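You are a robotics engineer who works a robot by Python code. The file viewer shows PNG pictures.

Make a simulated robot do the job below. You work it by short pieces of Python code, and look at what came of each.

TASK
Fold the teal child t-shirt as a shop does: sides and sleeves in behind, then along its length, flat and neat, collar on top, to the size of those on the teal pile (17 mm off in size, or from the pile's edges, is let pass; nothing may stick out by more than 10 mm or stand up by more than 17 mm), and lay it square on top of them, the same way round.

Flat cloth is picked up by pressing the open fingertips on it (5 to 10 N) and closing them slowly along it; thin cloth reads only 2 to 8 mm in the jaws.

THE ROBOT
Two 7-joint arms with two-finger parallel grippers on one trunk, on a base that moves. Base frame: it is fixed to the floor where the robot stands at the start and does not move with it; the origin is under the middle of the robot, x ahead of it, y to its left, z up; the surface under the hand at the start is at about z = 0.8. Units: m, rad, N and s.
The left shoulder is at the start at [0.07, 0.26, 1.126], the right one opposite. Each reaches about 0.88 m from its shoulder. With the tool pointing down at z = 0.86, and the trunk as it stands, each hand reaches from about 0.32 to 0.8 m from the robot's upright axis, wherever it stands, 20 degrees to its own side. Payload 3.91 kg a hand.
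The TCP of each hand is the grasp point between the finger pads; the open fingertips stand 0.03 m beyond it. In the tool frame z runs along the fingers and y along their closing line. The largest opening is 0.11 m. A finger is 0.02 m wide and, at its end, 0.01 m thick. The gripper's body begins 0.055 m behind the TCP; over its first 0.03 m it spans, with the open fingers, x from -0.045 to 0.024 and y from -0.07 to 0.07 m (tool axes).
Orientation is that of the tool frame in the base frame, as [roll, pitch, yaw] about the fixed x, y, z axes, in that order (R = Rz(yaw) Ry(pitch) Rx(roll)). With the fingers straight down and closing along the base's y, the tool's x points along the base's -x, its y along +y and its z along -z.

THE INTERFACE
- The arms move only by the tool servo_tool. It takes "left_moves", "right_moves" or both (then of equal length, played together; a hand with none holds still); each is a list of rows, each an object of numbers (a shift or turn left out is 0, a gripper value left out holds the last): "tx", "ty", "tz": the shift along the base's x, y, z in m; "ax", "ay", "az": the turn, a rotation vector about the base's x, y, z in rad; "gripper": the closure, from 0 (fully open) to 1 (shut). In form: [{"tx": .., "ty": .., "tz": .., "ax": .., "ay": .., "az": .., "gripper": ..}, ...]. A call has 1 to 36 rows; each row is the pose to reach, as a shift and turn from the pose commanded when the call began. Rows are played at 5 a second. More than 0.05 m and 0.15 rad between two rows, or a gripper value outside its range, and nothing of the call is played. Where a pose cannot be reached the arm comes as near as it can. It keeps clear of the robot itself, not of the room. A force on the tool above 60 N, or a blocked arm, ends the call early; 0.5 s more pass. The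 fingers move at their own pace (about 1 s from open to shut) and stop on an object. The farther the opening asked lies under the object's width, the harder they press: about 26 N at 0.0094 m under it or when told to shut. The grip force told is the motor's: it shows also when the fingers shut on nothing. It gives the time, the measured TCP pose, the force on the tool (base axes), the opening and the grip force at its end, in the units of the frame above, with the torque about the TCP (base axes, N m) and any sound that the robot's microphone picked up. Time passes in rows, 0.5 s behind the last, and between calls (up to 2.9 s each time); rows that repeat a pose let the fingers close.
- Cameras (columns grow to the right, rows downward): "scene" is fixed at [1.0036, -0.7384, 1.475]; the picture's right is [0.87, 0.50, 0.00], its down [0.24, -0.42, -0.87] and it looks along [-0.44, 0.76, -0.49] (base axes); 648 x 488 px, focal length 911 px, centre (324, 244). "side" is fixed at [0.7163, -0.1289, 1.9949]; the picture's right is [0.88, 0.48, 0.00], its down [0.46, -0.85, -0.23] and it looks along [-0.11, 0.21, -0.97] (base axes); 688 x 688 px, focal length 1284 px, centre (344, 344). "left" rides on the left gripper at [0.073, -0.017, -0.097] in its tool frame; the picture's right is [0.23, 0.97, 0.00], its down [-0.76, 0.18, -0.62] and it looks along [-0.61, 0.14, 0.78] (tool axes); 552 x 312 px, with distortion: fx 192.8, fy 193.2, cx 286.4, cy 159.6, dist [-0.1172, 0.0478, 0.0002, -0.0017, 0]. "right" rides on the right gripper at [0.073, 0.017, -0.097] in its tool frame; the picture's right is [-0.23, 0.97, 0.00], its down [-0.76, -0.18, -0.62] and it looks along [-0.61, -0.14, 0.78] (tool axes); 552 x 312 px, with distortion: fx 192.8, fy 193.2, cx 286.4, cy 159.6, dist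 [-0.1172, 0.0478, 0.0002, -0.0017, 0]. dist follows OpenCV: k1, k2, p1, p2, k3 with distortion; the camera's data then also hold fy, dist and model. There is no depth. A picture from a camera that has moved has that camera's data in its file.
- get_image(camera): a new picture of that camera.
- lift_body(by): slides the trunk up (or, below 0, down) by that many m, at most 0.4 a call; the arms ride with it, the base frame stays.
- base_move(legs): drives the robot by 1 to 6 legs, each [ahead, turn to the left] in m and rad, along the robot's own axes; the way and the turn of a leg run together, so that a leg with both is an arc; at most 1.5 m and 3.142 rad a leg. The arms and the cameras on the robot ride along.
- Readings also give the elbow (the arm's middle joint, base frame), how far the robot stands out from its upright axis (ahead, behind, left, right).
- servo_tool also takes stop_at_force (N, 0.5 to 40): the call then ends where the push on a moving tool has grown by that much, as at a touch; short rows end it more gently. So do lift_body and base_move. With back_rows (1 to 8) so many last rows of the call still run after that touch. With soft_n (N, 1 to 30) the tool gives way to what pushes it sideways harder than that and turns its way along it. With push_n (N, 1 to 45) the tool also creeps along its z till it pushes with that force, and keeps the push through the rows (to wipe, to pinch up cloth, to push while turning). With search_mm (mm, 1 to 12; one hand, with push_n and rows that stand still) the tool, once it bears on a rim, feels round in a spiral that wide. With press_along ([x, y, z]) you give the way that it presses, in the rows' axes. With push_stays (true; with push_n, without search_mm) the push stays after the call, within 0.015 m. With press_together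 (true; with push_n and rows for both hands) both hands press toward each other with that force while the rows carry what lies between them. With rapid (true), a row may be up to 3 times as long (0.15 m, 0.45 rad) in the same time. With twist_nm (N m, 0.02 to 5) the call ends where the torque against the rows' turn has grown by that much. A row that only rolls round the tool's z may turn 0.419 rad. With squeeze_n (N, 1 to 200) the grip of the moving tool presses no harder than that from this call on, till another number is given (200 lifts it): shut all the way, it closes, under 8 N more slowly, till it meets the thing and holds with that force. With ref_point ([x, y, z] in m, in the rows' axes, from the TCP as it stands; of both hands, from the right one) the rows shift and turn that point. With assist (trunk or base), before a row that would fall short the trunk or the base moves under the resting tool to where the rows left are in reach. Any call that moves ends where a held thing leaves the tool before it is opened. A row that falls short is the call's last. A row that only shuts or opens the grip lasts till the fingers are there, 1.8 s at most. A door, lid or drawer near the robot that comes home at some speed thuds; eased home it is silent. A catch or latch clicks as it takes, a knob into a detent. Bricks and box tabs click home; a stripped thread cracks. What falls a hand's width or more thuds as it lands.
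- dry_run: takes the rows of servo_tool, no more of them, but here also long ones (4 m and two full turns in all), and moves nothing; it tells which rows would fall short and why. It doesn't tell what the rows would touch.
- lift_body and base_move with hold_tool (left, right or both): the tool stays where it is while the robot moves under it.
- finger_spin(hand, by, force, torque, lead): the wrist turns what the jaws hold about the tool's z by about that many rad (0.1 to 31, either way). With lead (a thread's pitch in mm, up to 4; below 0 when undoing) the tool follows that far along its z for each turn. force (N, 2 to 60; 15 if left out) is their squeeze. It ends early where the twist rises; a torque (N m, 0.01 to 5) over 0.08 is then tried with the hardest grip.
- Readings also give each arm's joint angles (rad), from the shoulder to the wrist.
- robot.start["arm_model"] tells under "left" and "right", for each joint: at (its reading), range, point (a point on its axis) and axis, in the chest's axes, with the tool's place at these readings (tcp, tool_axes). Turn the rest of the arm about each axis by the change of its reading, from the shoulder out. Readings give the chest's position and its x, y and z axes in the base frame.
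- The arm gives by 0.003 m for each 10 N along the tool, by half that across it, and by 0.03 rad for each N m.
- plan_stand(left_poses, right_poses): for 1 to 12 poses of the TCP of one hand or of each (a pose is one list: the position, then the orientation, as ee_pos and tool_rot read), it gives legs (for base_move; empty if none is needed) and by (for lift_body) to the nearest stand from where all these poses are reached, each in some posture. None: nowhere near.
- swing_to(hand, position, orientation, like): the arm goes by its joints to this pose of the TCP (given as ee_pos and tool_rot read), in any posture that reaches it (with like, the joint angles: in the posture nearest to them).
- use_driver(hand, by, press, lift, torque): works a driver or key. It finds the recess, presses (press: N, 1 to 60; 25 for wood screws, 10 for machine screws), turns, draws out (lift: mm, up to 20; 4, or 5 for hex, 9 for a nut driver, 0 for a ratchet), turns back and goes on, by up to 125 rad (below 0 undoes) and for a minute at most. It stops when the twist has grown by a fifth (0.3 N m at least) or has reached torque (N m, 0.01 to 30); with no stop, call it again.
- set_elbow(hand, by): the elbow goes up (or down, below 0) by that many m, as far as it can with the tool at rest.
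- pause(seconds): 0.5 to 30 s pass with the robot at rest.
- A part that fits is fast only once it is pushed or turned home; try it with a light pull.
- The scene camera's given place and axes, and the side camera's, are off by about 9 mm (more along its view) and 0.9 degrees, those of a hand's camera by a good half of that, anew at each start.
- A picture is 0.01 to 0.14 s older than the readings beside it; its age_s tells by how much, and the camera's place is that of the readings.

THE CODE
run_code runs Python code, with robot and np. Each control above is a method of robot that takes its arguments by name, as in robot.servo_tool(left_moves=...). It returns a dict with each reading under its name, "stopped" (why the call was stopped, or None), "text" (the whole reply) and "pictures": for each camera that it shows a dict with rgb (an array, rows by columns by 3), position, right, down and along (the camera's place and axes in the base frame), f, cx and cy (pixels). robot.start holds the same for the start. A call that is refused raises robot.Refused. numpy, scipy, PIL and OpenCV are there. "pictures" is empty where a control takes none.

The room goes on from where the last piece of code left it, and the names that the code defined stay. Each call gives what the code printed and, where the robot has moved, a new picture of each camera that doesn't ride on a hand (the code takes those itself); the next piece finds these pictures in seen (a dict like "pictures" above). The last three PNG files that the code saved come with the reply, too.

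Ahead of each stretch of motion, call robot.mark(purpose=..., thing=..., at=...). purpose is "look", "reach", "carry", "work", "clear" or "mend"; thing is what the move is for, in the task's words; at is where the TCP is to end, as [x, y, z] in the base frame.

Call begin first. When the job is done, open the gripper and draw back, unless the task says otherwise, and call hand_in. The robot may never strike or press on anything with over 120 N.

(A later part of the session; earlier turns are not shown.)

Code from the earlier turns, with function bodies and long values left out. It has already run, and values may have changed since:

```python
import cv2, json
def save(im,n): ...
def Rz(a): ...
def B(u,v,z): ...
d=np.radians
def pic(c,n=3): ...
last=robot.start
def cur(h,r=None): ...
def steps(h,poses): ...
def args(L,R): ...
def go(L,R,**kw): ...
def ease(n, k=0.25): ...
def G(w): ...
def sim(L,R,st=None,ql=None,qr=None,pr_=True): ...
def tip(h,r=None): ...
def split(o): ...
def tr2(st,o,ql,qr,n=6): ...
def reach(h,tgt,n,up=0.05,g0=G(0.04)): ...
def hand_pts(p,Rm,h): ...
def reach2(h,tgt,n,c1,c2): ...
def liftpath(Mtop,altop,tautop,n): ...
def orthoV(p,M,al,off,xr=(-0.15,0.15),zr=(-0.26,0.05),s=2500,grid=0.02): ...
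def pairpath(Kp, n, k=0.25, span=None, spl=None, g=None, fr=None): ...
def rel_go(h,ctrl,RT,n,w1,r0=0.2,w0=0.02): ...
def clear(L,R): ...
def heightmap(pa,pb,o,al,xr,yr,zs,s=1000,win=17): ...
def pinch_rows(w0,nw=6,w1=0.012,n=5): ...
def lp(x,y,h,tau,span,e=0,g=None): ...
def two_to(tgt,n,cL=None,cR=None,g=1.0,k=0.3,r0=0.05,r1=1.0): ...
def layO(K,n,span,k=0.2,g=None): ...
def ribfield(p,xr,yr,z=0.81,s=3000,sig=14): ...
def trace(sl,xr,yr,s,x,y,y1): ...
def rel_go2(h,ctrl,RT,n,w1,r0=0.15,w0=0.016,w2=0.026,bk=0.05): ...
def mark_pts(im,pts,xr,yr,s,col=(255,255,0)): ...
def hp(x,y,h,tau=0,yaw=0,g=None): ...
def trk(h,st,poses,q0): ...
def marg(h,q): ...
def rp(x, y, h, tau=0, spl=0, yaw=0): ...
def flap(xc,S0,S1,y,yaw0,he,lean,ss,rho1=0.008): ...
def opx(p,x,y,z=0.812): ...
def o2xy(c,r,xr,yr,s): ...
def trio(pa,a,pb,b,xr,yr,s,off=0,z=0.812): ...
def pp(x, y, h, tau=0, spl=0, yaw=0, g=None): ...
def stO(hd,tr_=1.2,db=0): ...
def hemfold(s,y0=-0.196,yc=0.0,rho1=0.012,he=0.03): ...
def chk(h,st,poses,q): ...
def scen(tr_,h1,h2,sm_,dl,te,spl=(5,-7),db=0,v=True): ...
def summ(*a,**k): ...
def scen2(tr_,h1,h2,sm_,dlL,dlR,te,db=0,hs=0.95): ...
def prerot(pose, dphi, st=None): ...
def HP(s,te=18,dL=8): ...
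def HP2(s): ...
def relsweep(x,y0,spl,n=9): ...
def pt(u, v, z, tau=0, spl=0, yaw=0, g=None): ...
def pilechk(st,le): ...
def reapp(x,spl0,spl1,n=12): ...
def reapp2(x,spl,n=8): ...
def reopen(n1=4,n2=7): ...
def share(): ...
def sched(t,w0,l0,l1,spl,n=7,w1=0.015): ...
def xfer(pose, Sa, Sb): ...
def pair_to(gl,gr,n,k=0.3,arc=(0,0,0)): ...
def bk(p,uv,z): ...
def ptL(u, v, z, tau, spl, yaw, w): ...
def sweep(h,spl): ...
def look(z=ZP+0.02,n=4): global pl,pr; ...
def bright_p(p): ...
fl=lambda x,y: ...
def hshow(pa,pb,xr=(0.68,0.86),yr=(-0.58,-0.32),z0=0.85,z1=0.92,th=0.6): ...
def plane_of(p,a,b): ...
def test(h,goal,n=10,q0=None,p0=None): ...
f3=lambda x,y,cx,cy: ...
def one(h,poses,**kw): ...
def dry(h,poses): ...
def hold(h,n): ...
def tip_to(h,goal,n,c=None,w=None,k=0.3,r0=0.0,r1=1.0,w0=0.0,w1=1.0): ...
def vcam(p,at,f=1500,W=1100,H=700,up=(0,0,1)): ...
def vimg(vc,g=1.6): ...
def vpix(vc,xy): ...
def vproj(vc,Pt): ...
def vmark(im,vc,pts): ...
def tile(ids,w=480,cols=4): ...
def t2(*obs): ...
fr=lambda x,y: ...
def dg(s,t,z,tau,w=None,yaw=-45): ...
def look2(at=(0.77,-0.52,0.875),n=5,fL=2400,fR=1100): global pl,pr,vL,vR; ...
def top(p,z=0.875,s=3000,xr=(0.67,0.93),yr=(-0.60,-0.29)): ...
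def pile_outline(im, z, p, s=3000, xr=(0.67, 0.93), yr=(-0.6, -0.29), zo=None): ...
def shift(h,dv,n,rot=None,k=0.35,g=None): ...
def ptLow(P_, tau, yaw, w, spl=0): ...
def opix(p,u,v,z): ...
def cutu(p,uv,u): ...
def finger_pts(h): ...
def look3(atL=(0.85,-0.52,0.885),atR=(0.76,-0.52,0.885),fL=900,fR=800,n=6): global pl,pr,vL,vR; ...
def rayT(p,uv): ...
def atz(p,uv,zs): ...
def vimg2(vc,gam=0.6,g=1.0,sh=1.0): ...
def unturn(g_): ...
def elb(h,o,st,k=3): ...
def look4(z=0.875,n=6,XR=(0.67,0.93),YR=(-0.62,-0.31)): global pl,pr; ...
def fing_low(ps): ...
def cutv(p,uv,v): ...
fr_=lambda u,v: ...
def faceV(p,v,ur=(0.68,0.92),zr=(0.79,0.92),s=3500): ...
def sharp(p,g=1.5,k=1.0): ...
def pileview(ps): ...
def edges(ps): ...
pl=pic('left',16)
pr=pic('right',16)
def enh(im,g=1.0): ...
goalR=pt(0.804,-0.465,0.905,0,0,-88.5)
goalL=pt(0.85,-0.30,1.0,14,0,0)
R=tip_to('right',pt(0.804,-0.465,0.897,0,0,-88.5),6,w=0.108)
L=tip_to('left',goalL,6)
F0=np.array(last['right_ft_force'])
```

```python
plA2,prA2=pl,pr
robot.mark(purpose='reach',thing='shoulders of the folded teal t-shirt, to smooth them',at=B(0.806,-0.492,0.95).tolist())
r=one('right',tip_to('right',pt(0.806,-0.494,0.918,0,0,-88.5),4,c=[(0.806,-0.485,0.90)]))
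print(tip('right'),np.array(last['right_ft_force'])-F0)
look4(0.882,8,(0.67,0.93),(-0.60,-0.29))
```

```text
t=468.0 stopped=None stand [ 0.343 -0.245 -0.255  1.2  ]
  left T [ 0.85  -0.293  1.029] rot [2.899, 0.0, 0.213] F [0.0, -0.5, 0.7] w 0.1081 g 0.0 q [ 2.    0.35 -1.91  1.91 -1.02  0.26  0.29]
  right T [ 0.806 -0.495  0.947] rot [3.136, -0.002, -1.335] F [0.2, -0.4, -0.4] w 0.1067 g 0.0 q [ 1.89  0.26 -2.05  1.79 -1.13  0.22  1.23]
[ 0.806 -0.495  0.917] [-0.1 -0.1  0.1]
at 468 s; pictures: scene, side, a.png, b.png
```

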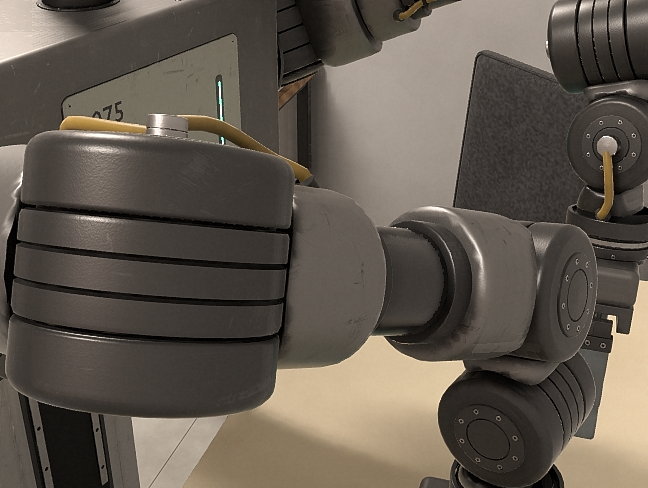

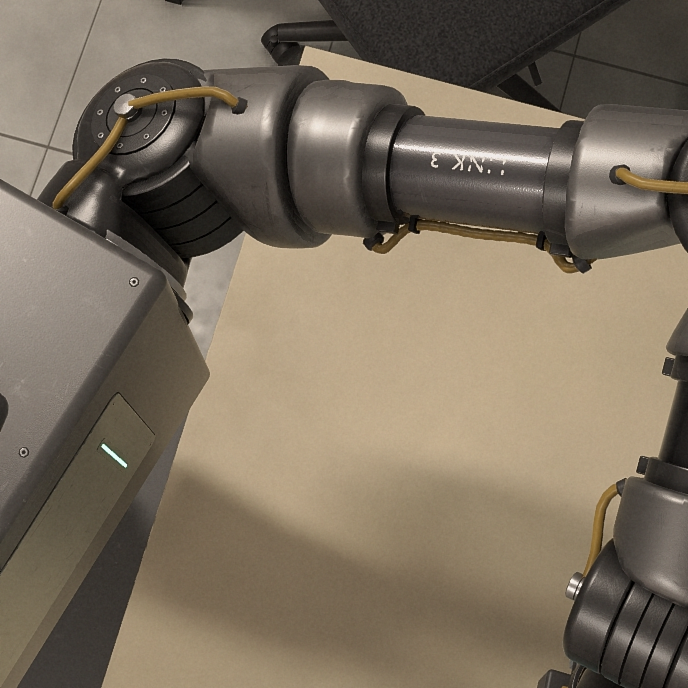

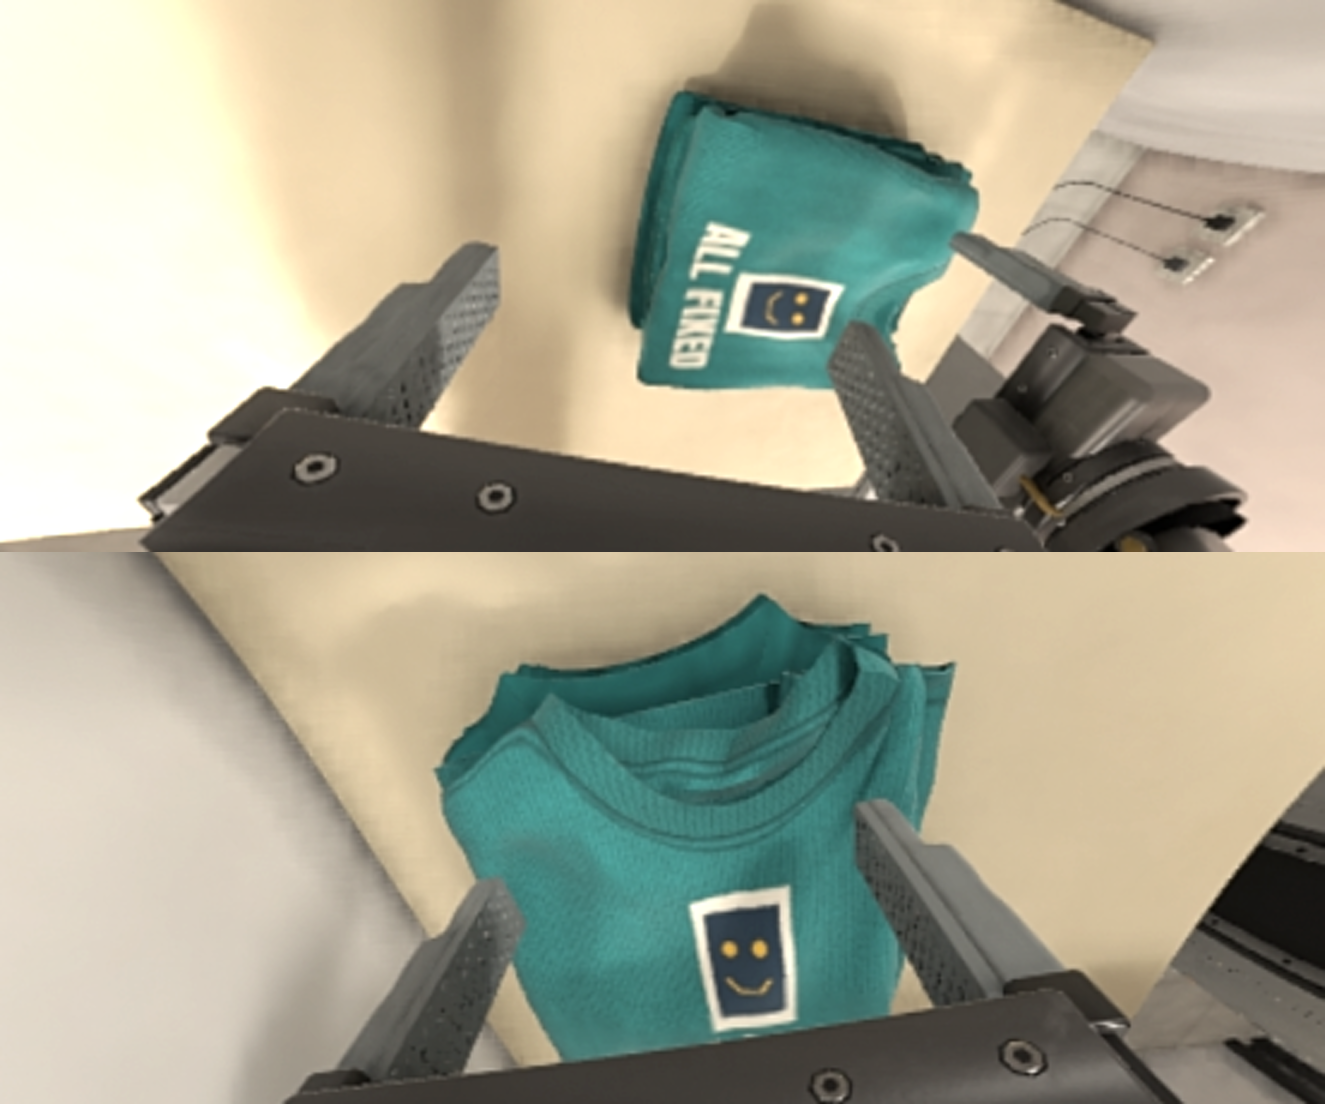

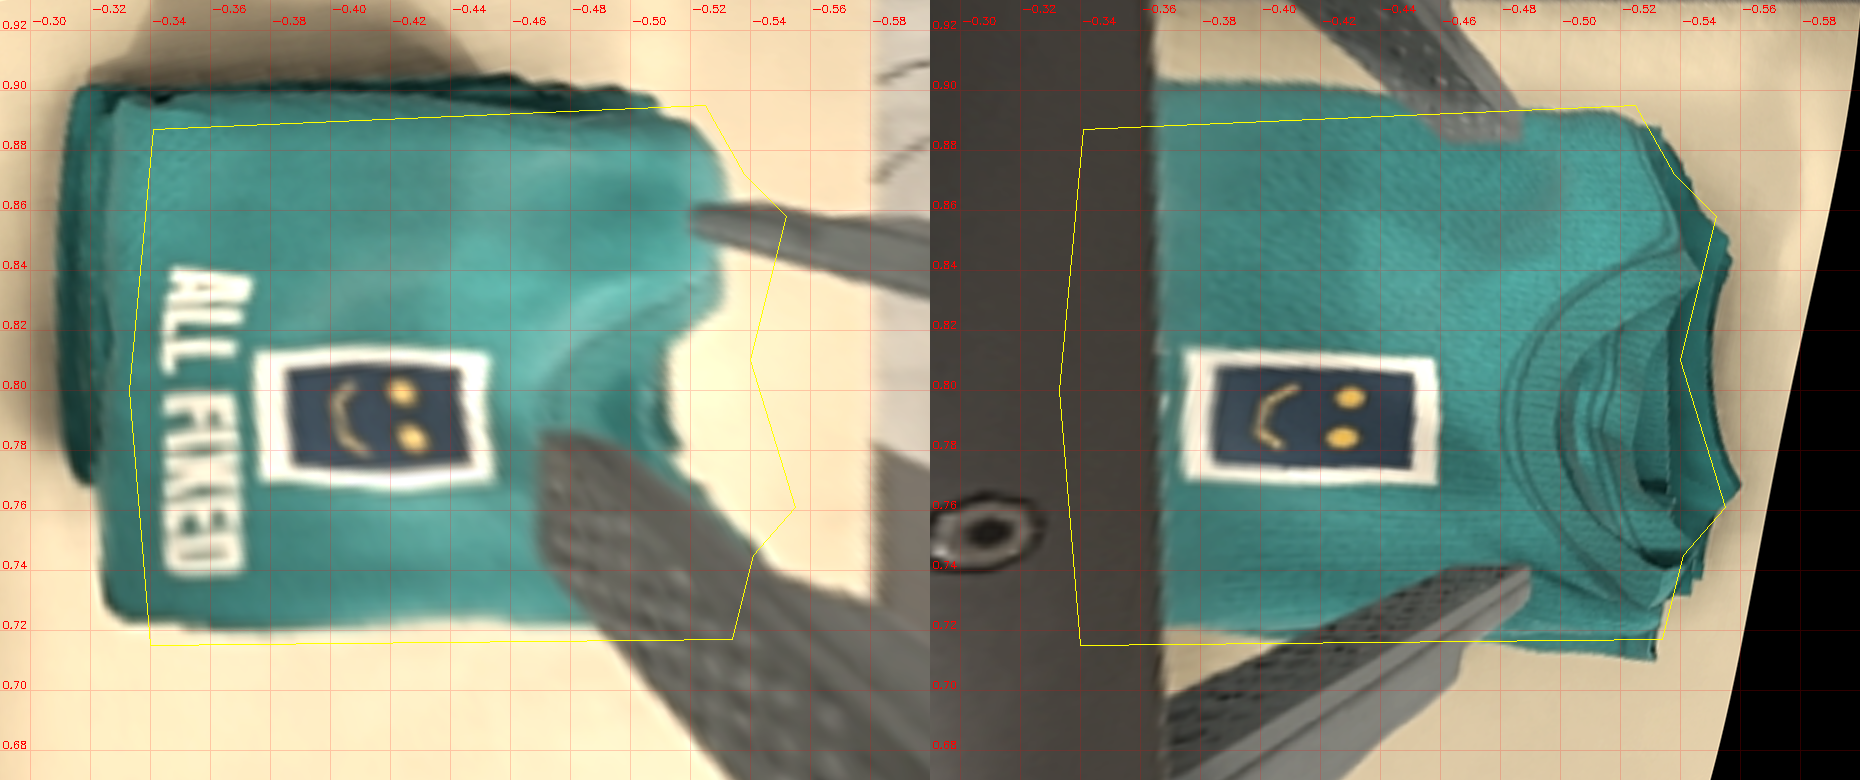

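```python
plA3,prA3=pic('left',12),pic('right',12)
def zoomc(p,x0,x1,y0,y1,s=6,lo=20,hi=170):
    y=p['rgb'][y0:y1,x0:x1,1].astype(np.float32); y=y+0.8*(y-cv2.GaussianBlur(y,(0,0),1.2))
    y=np.clip((y-lo)/(hi-lo),0,1)*255
    return cv2.resize(np.dstack([y]*3).astype(np.uint8),None,fx=s,fy=s,interpolation=cv2.INTER_CUBIC)
save(zoomc(prA3,170,410,5,150,6,20,150),'a.png')
save(hshow(prA2,prA3,(0.70,0.90),(-0.57,-0.44),0.86,0.91),'b.png')
```

```text
at 468 s; pictures: a.png, b.png
```

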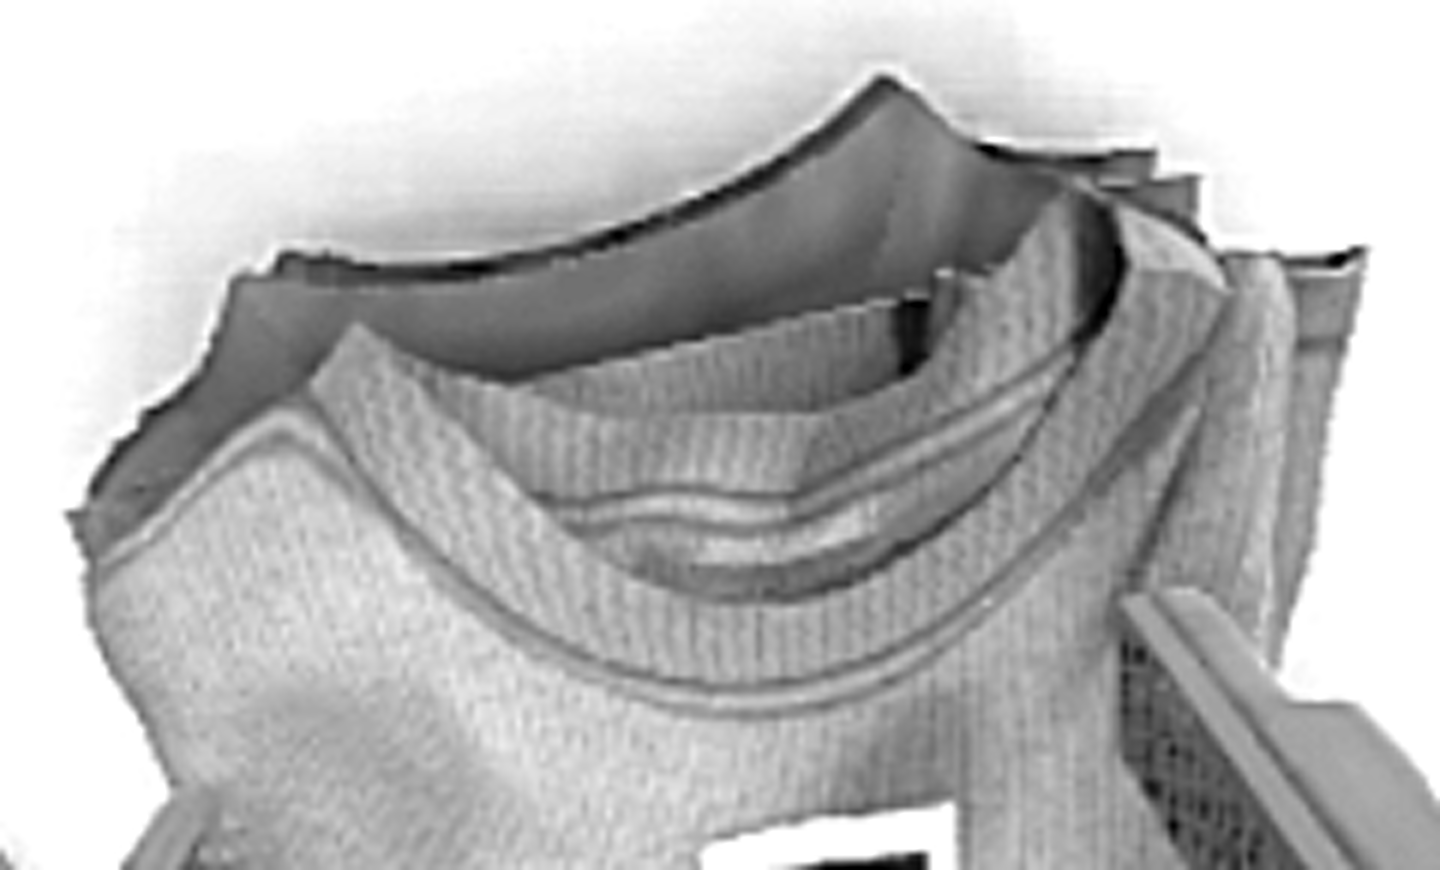

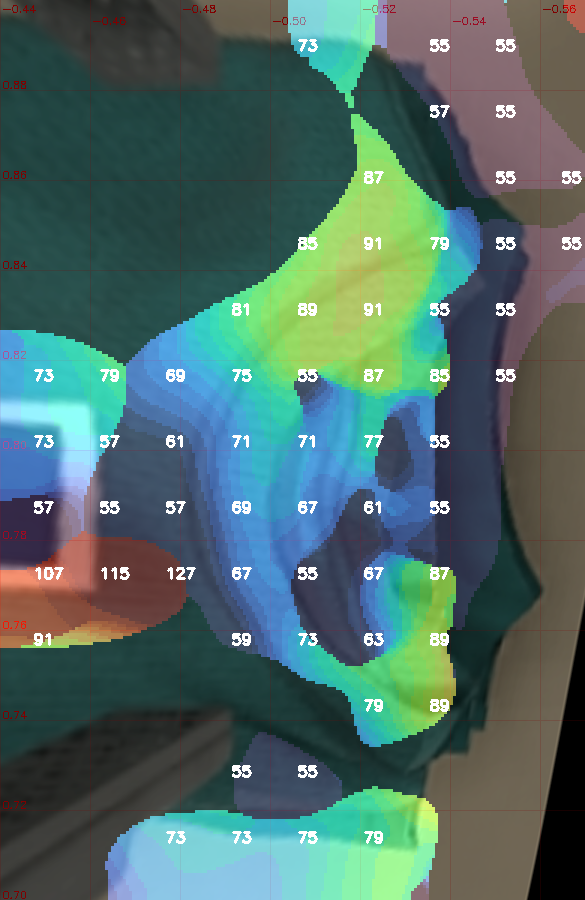

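```python
robot.mark(purpose='reach',thing='shoulders of the folded teal t-shirt, to smooth them',at=B(0.795,-0.527,0.907).tolist())
r=one('right',tip_to('right',pt(0.795,-0.516,0.897,0,0,-88.5),3,w=0.10))
F0=np.array(last['right_ft_force'])
r=one('right',shift('right',(0,-0.012,-0.021),9,k=0.01),stop_at_force=2.0)
print(tip('right'),np.array(last['right_ft_force'])-F0)
look4(0.88,6,(0.67,0.93),(-0.60,-0.29))
```

```text
t=469.1 stopped=None stand [ 0.343 -0.245 -0.255  1.2  ]
  left T [ 0.85  -0.292  1.029] rot [2.899, 0.0, 0.213] F [-0.1, -0.7, 0.9] w 0.1081 g 0.0 q [ 2.    0.35 -1.91  1.91 -1.02  0.25  0.29]
  right T [ 0.795 -0.516  0.927] rot [-3.138, 0.0, -1.325] F [0.5, 0.0, -0.5] w 0.0997 g 0.0 q [ 1.86  0.32 -2.07  1.84 -1.1   0.16  1.21]
t=471.2 stopped=None stand [ 0.343 -0.245 -0.255  1.2  ]
  left T [ 0.85  -0.293  1.029] rot [2.899, 0.0, 0.213] F [0.1, -0.3, 0.7] w 0.1081 g 0.2 q [ 2.    0.35 -1.91  1.91 -1.02  0.25  0.29]
  right T [ 0.795 -0.528  0.906] rot [-3.138, 0.0, -1.326] F [0.5, 0.4, 0.4] w 0.0997 g 0.1 q [ 1.82  0.34 -2.09  1.82 -1.09  0.12  1.17]
[ 0.795 -0.528  0.877] [0.  0.4 0.9]
at 472 s; pictures: scene, side, a.png, b.png
```

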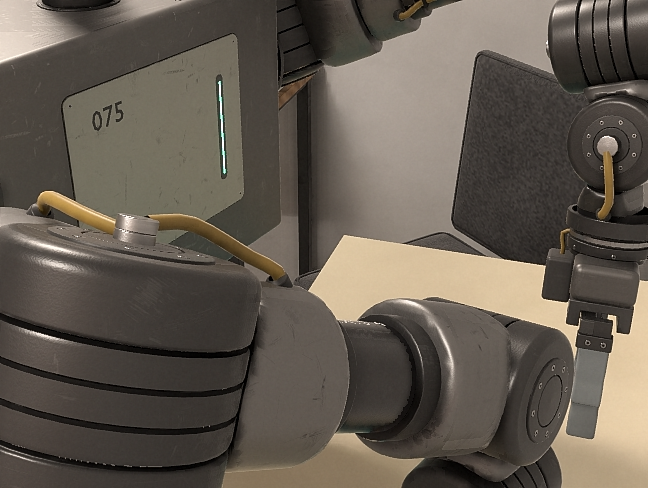

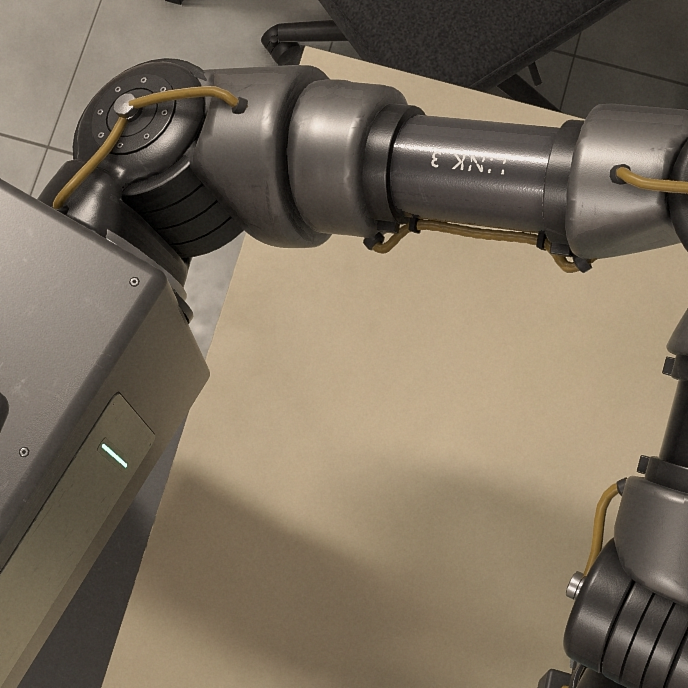

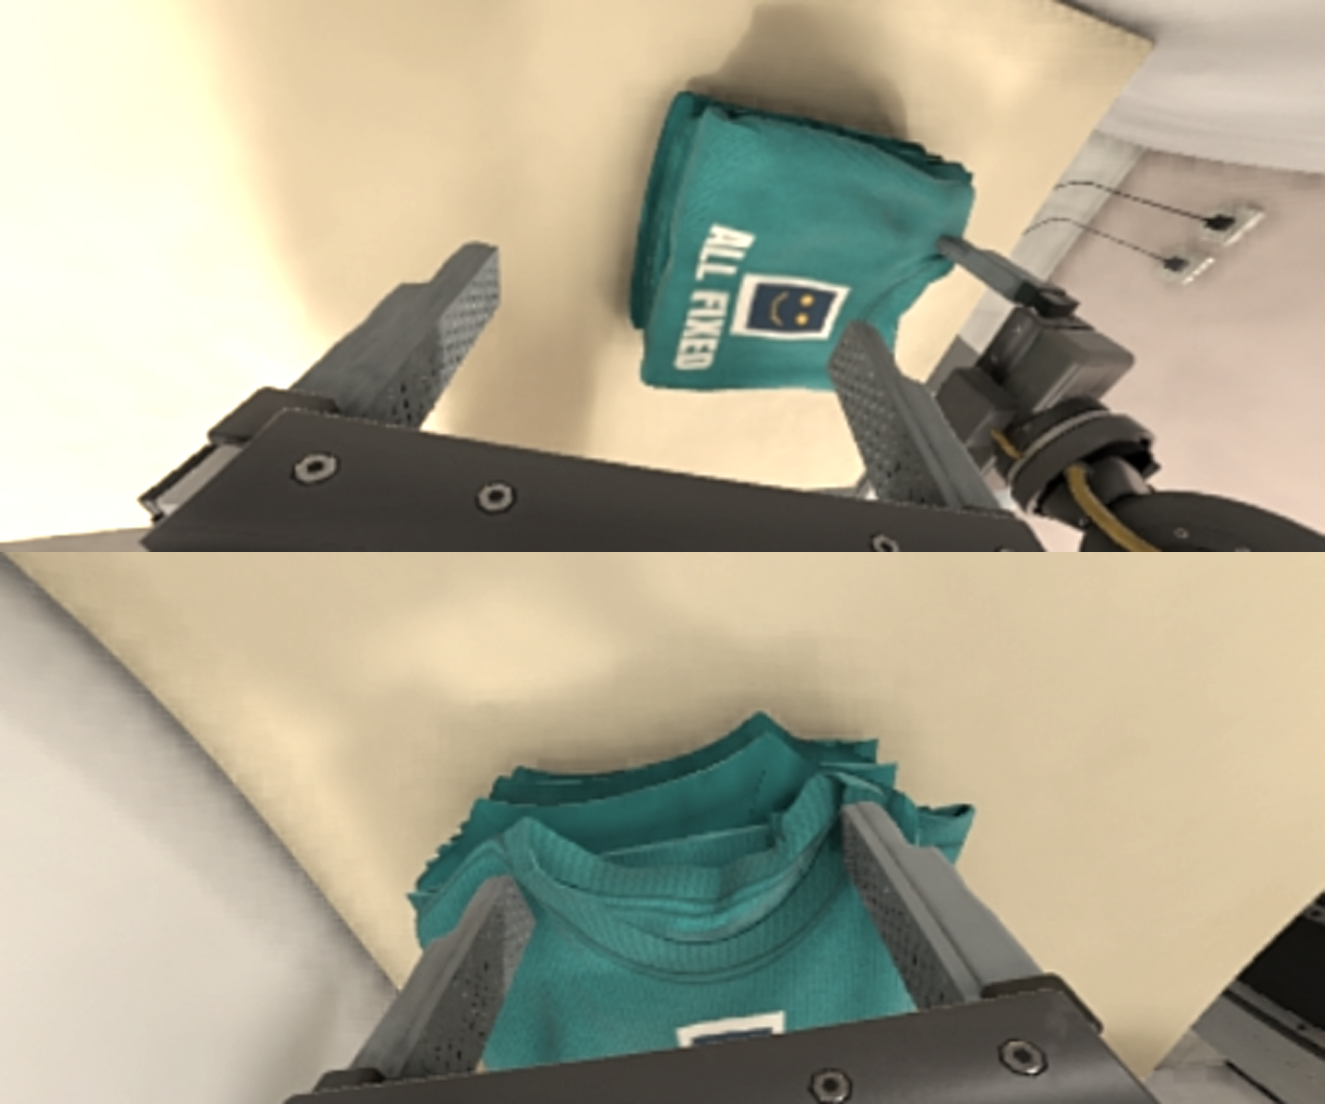

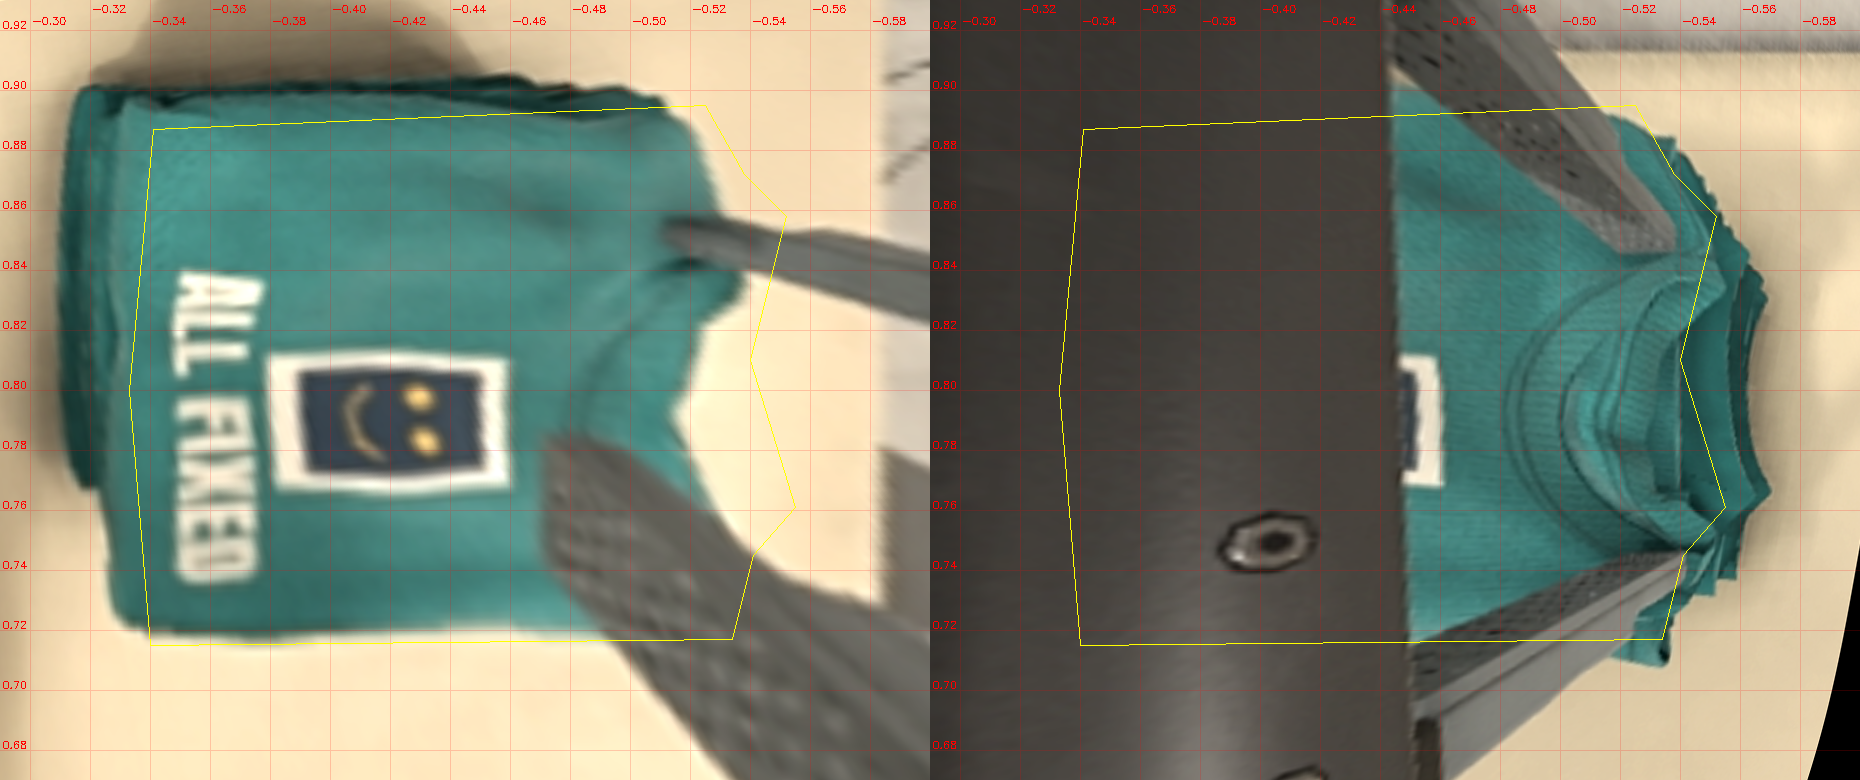

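```python
plA4,prA4=pl,pr
robot.mark(purpose='work',thing='folded teal t-shirt: smooth the shoulders outward',at=B(0.794,-0.535,0.904).tolist())
p0,R0=cur('right')
poses=[(p0+np.array([-0.001*s,-0.007*s,-0.0025*min(1,2*s)]),R0,G(0.0997+(0.11-0.0997)*min(1,max(0,(i-1)/3)))) for i,s in enumerate(ease(6,0.35))]
r=one('right',poses)
print(tip('right'),np.array(last['right_ft_force'])-F0)
look4(0.88,6,(0.67,0.93),(-0.60,-0.29))
```

```text
t=473.4 stopped=None stand [ 0.343 -0.245 -0.255  1.2  ]
  left T [ 0.85  -0.292  1.029] rot [2.899, 0.0, 0.213] F [-0.1, -0.4, 0.7] w 0.1081 g 0.1 q [ 2.    0.35 -1.91  1.91 -1.02  0.25  0.29]
  right T [ 0.794 -0.535  0.904] rot [-3.138, 0.002, -1.326] F [0.6, 0.0, 0.2] w 0.1095 g 0.1 q [ 1.82  0.35 -2.1   1.82 -1.09  0.12  1.15]
[ 0.794 -0.535  0.874] [0.1 0.  0.7]
at 473 s; pictures: scene, side, a.png, b.png
```

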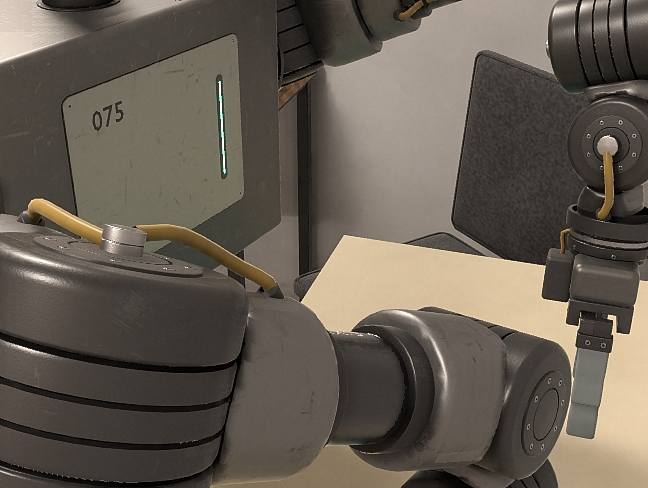

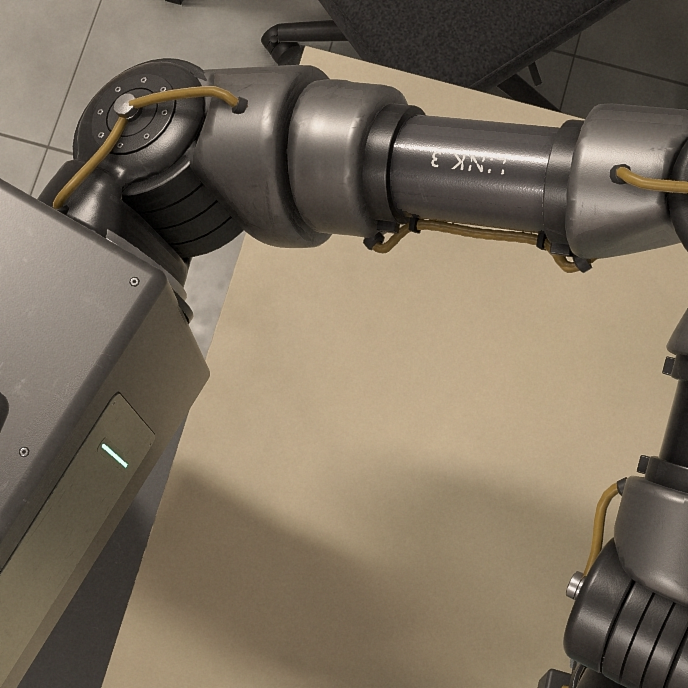

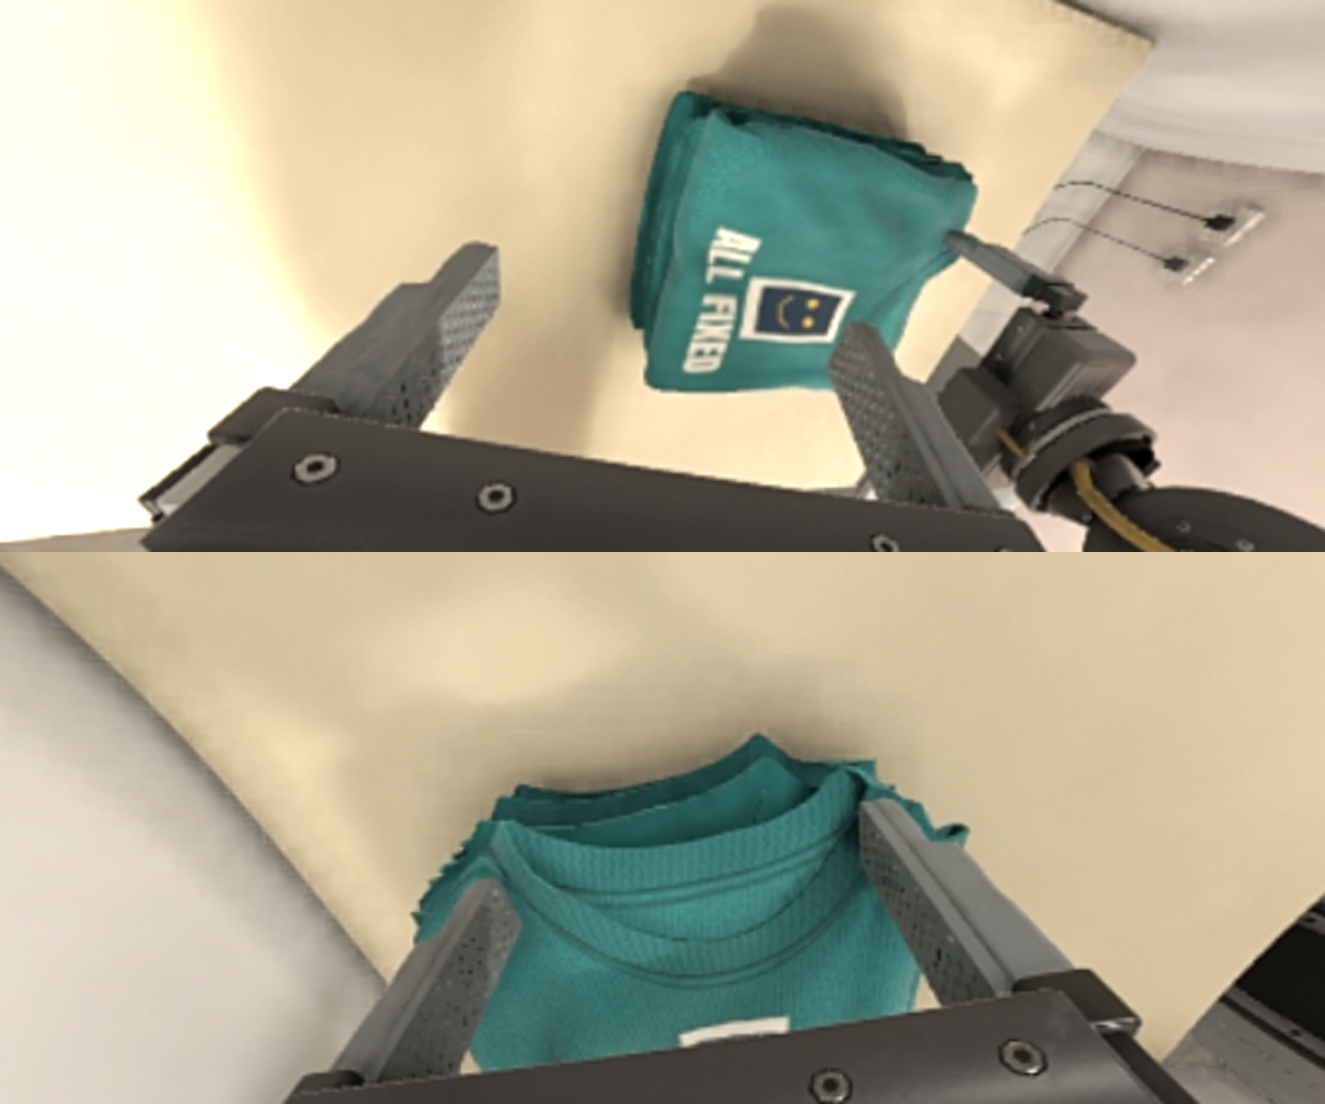

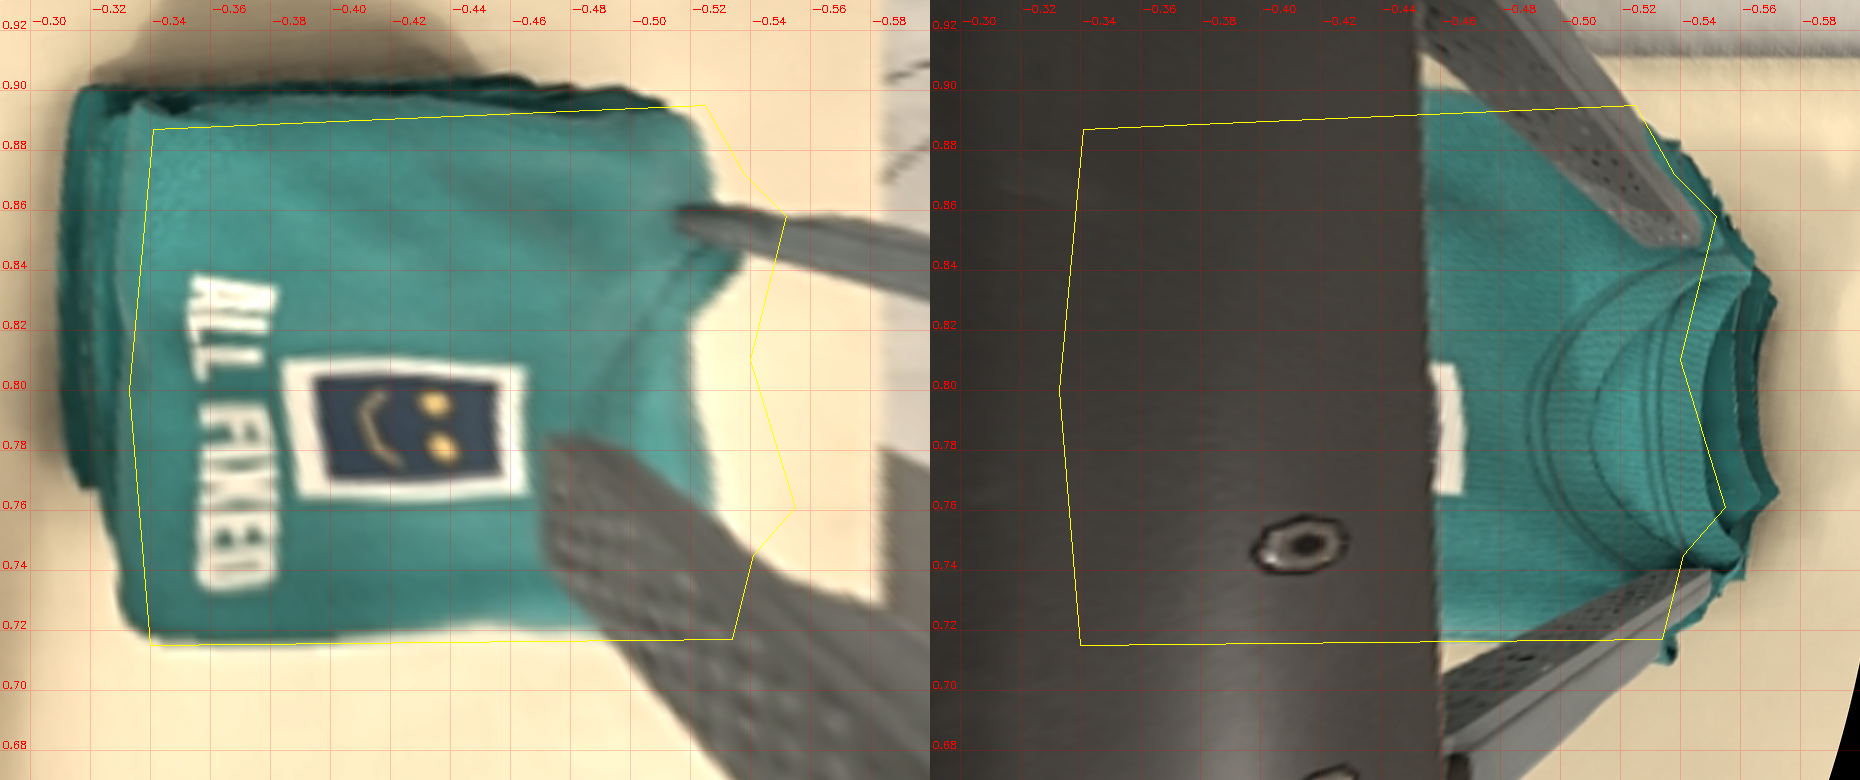

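```python
plA5,prA5=pl,pr
robot.mark(purpose='clear',thing='folded teal t-shirt',at=B(0.797,-0.53,0.96).tolist())
r=one('right',tip_to('right',pt(0.797,-0.528,0.935,0,0,-88.5),5,c=[(0.794,-0.536,0.905)]))
look4(0.88,10,(0.67,0.93),(-0.60,-0.29))
plA6,prA6=pl,pr
```

```text
Traceback (most recent call last):
  File "code217", line 4, in <module>
    r=one('right',tip_to('right',pt(0.797,-0.528,0.935,0,0,-88.5),5,c=[(0.794,-0.536,0.905)]))
  File "code158", line 2, in one
    def one(h,poses,**kw): return go(poses,None,**kw) if h=='left' else go(None,poses,**kw)
                                                                        ~~^^^^^^^^^^^^^^^^^
  File "code15", line 31, in go
    r=robot.servo_tool(**args(L,R),**kw); rep(r); return r
Refused: row 1 steps farther than a row can; nothing moved
at 473 s; pictures: scene, side
```

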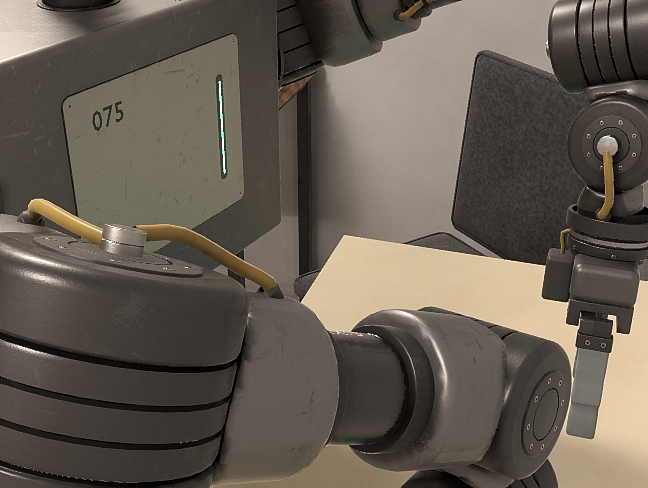

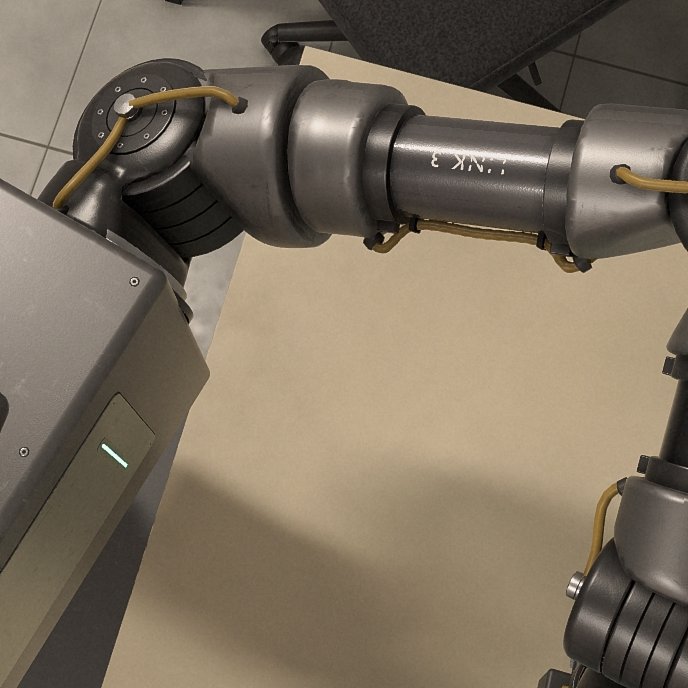

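```python
print(pt(0.797,-0.528,0.935,0,0,-88.5)[1].round(2)); print(goalR[1].round(3))
```

```text
[[ 1.    0.06 -0.  ]
 [ 0.06 -1.    0.  ]
 [-0.   -0.   -1.  ]]
[[ 0.026 -1.     0.   ]
 [-1.    -0.026  0.   ]
 [ 0.     0.    -1.   ]]
at 473 s; pictures: none, as the robot has not moved
```

```python
R0=Rz(np.pi)@Rz(d(88.5))@goalR[1]
R0=R0.round(6); print(R0)
assert np.allclose(pt(0.804,-0.465,0.905,0,0,-88.5)[1],goalR[1],atol=1e-5) and np.allclose(pt(0.85,-0.30,1.0,14,0,0)[1],goalL[1],atol=1e-5)
Rr=tip_to('right',pt(0.797,-0.528,0.935,0,0,-88.5),5,c=[(0.794,-0.536,0.905)]); print(steps('right',Rr))
r=one('right',Rr)
look4(0.88,10,(0.67,0.93),(-0.60,-0.29))
plA6,prA6=pl,pr
```

```text
[[-1. -0.  0.]
 [ 0.  1.  0.]
 [ 0.  0. -1.]]
(np.float64(0.015967518024200995), 0.0014723090123311903)
t=474.9 stopped=None stand [ 0.343 -0.245 -0.255  1.2  ]
  left T [ 0.85  -0.293  1.029] rot [2.899, 0.0, 0.213] F [0.1, -0.5, 0.7] w 0.1081 g 0.0 q [ 2.    0.35 -1.91  1.91 -1.02  0.26  0.29]
  right T [ 0.797 -0.528  0.964] rot [3.14, 0.0, -1.33] F [0.3, 0.0, -0.5] w 0.1095 g 0.0 q [ 1.94  0.35 -2.06  1.84 -1.14  0.24  1.19]
at 475 s; pictures: scene, side, a.png, b.png
```

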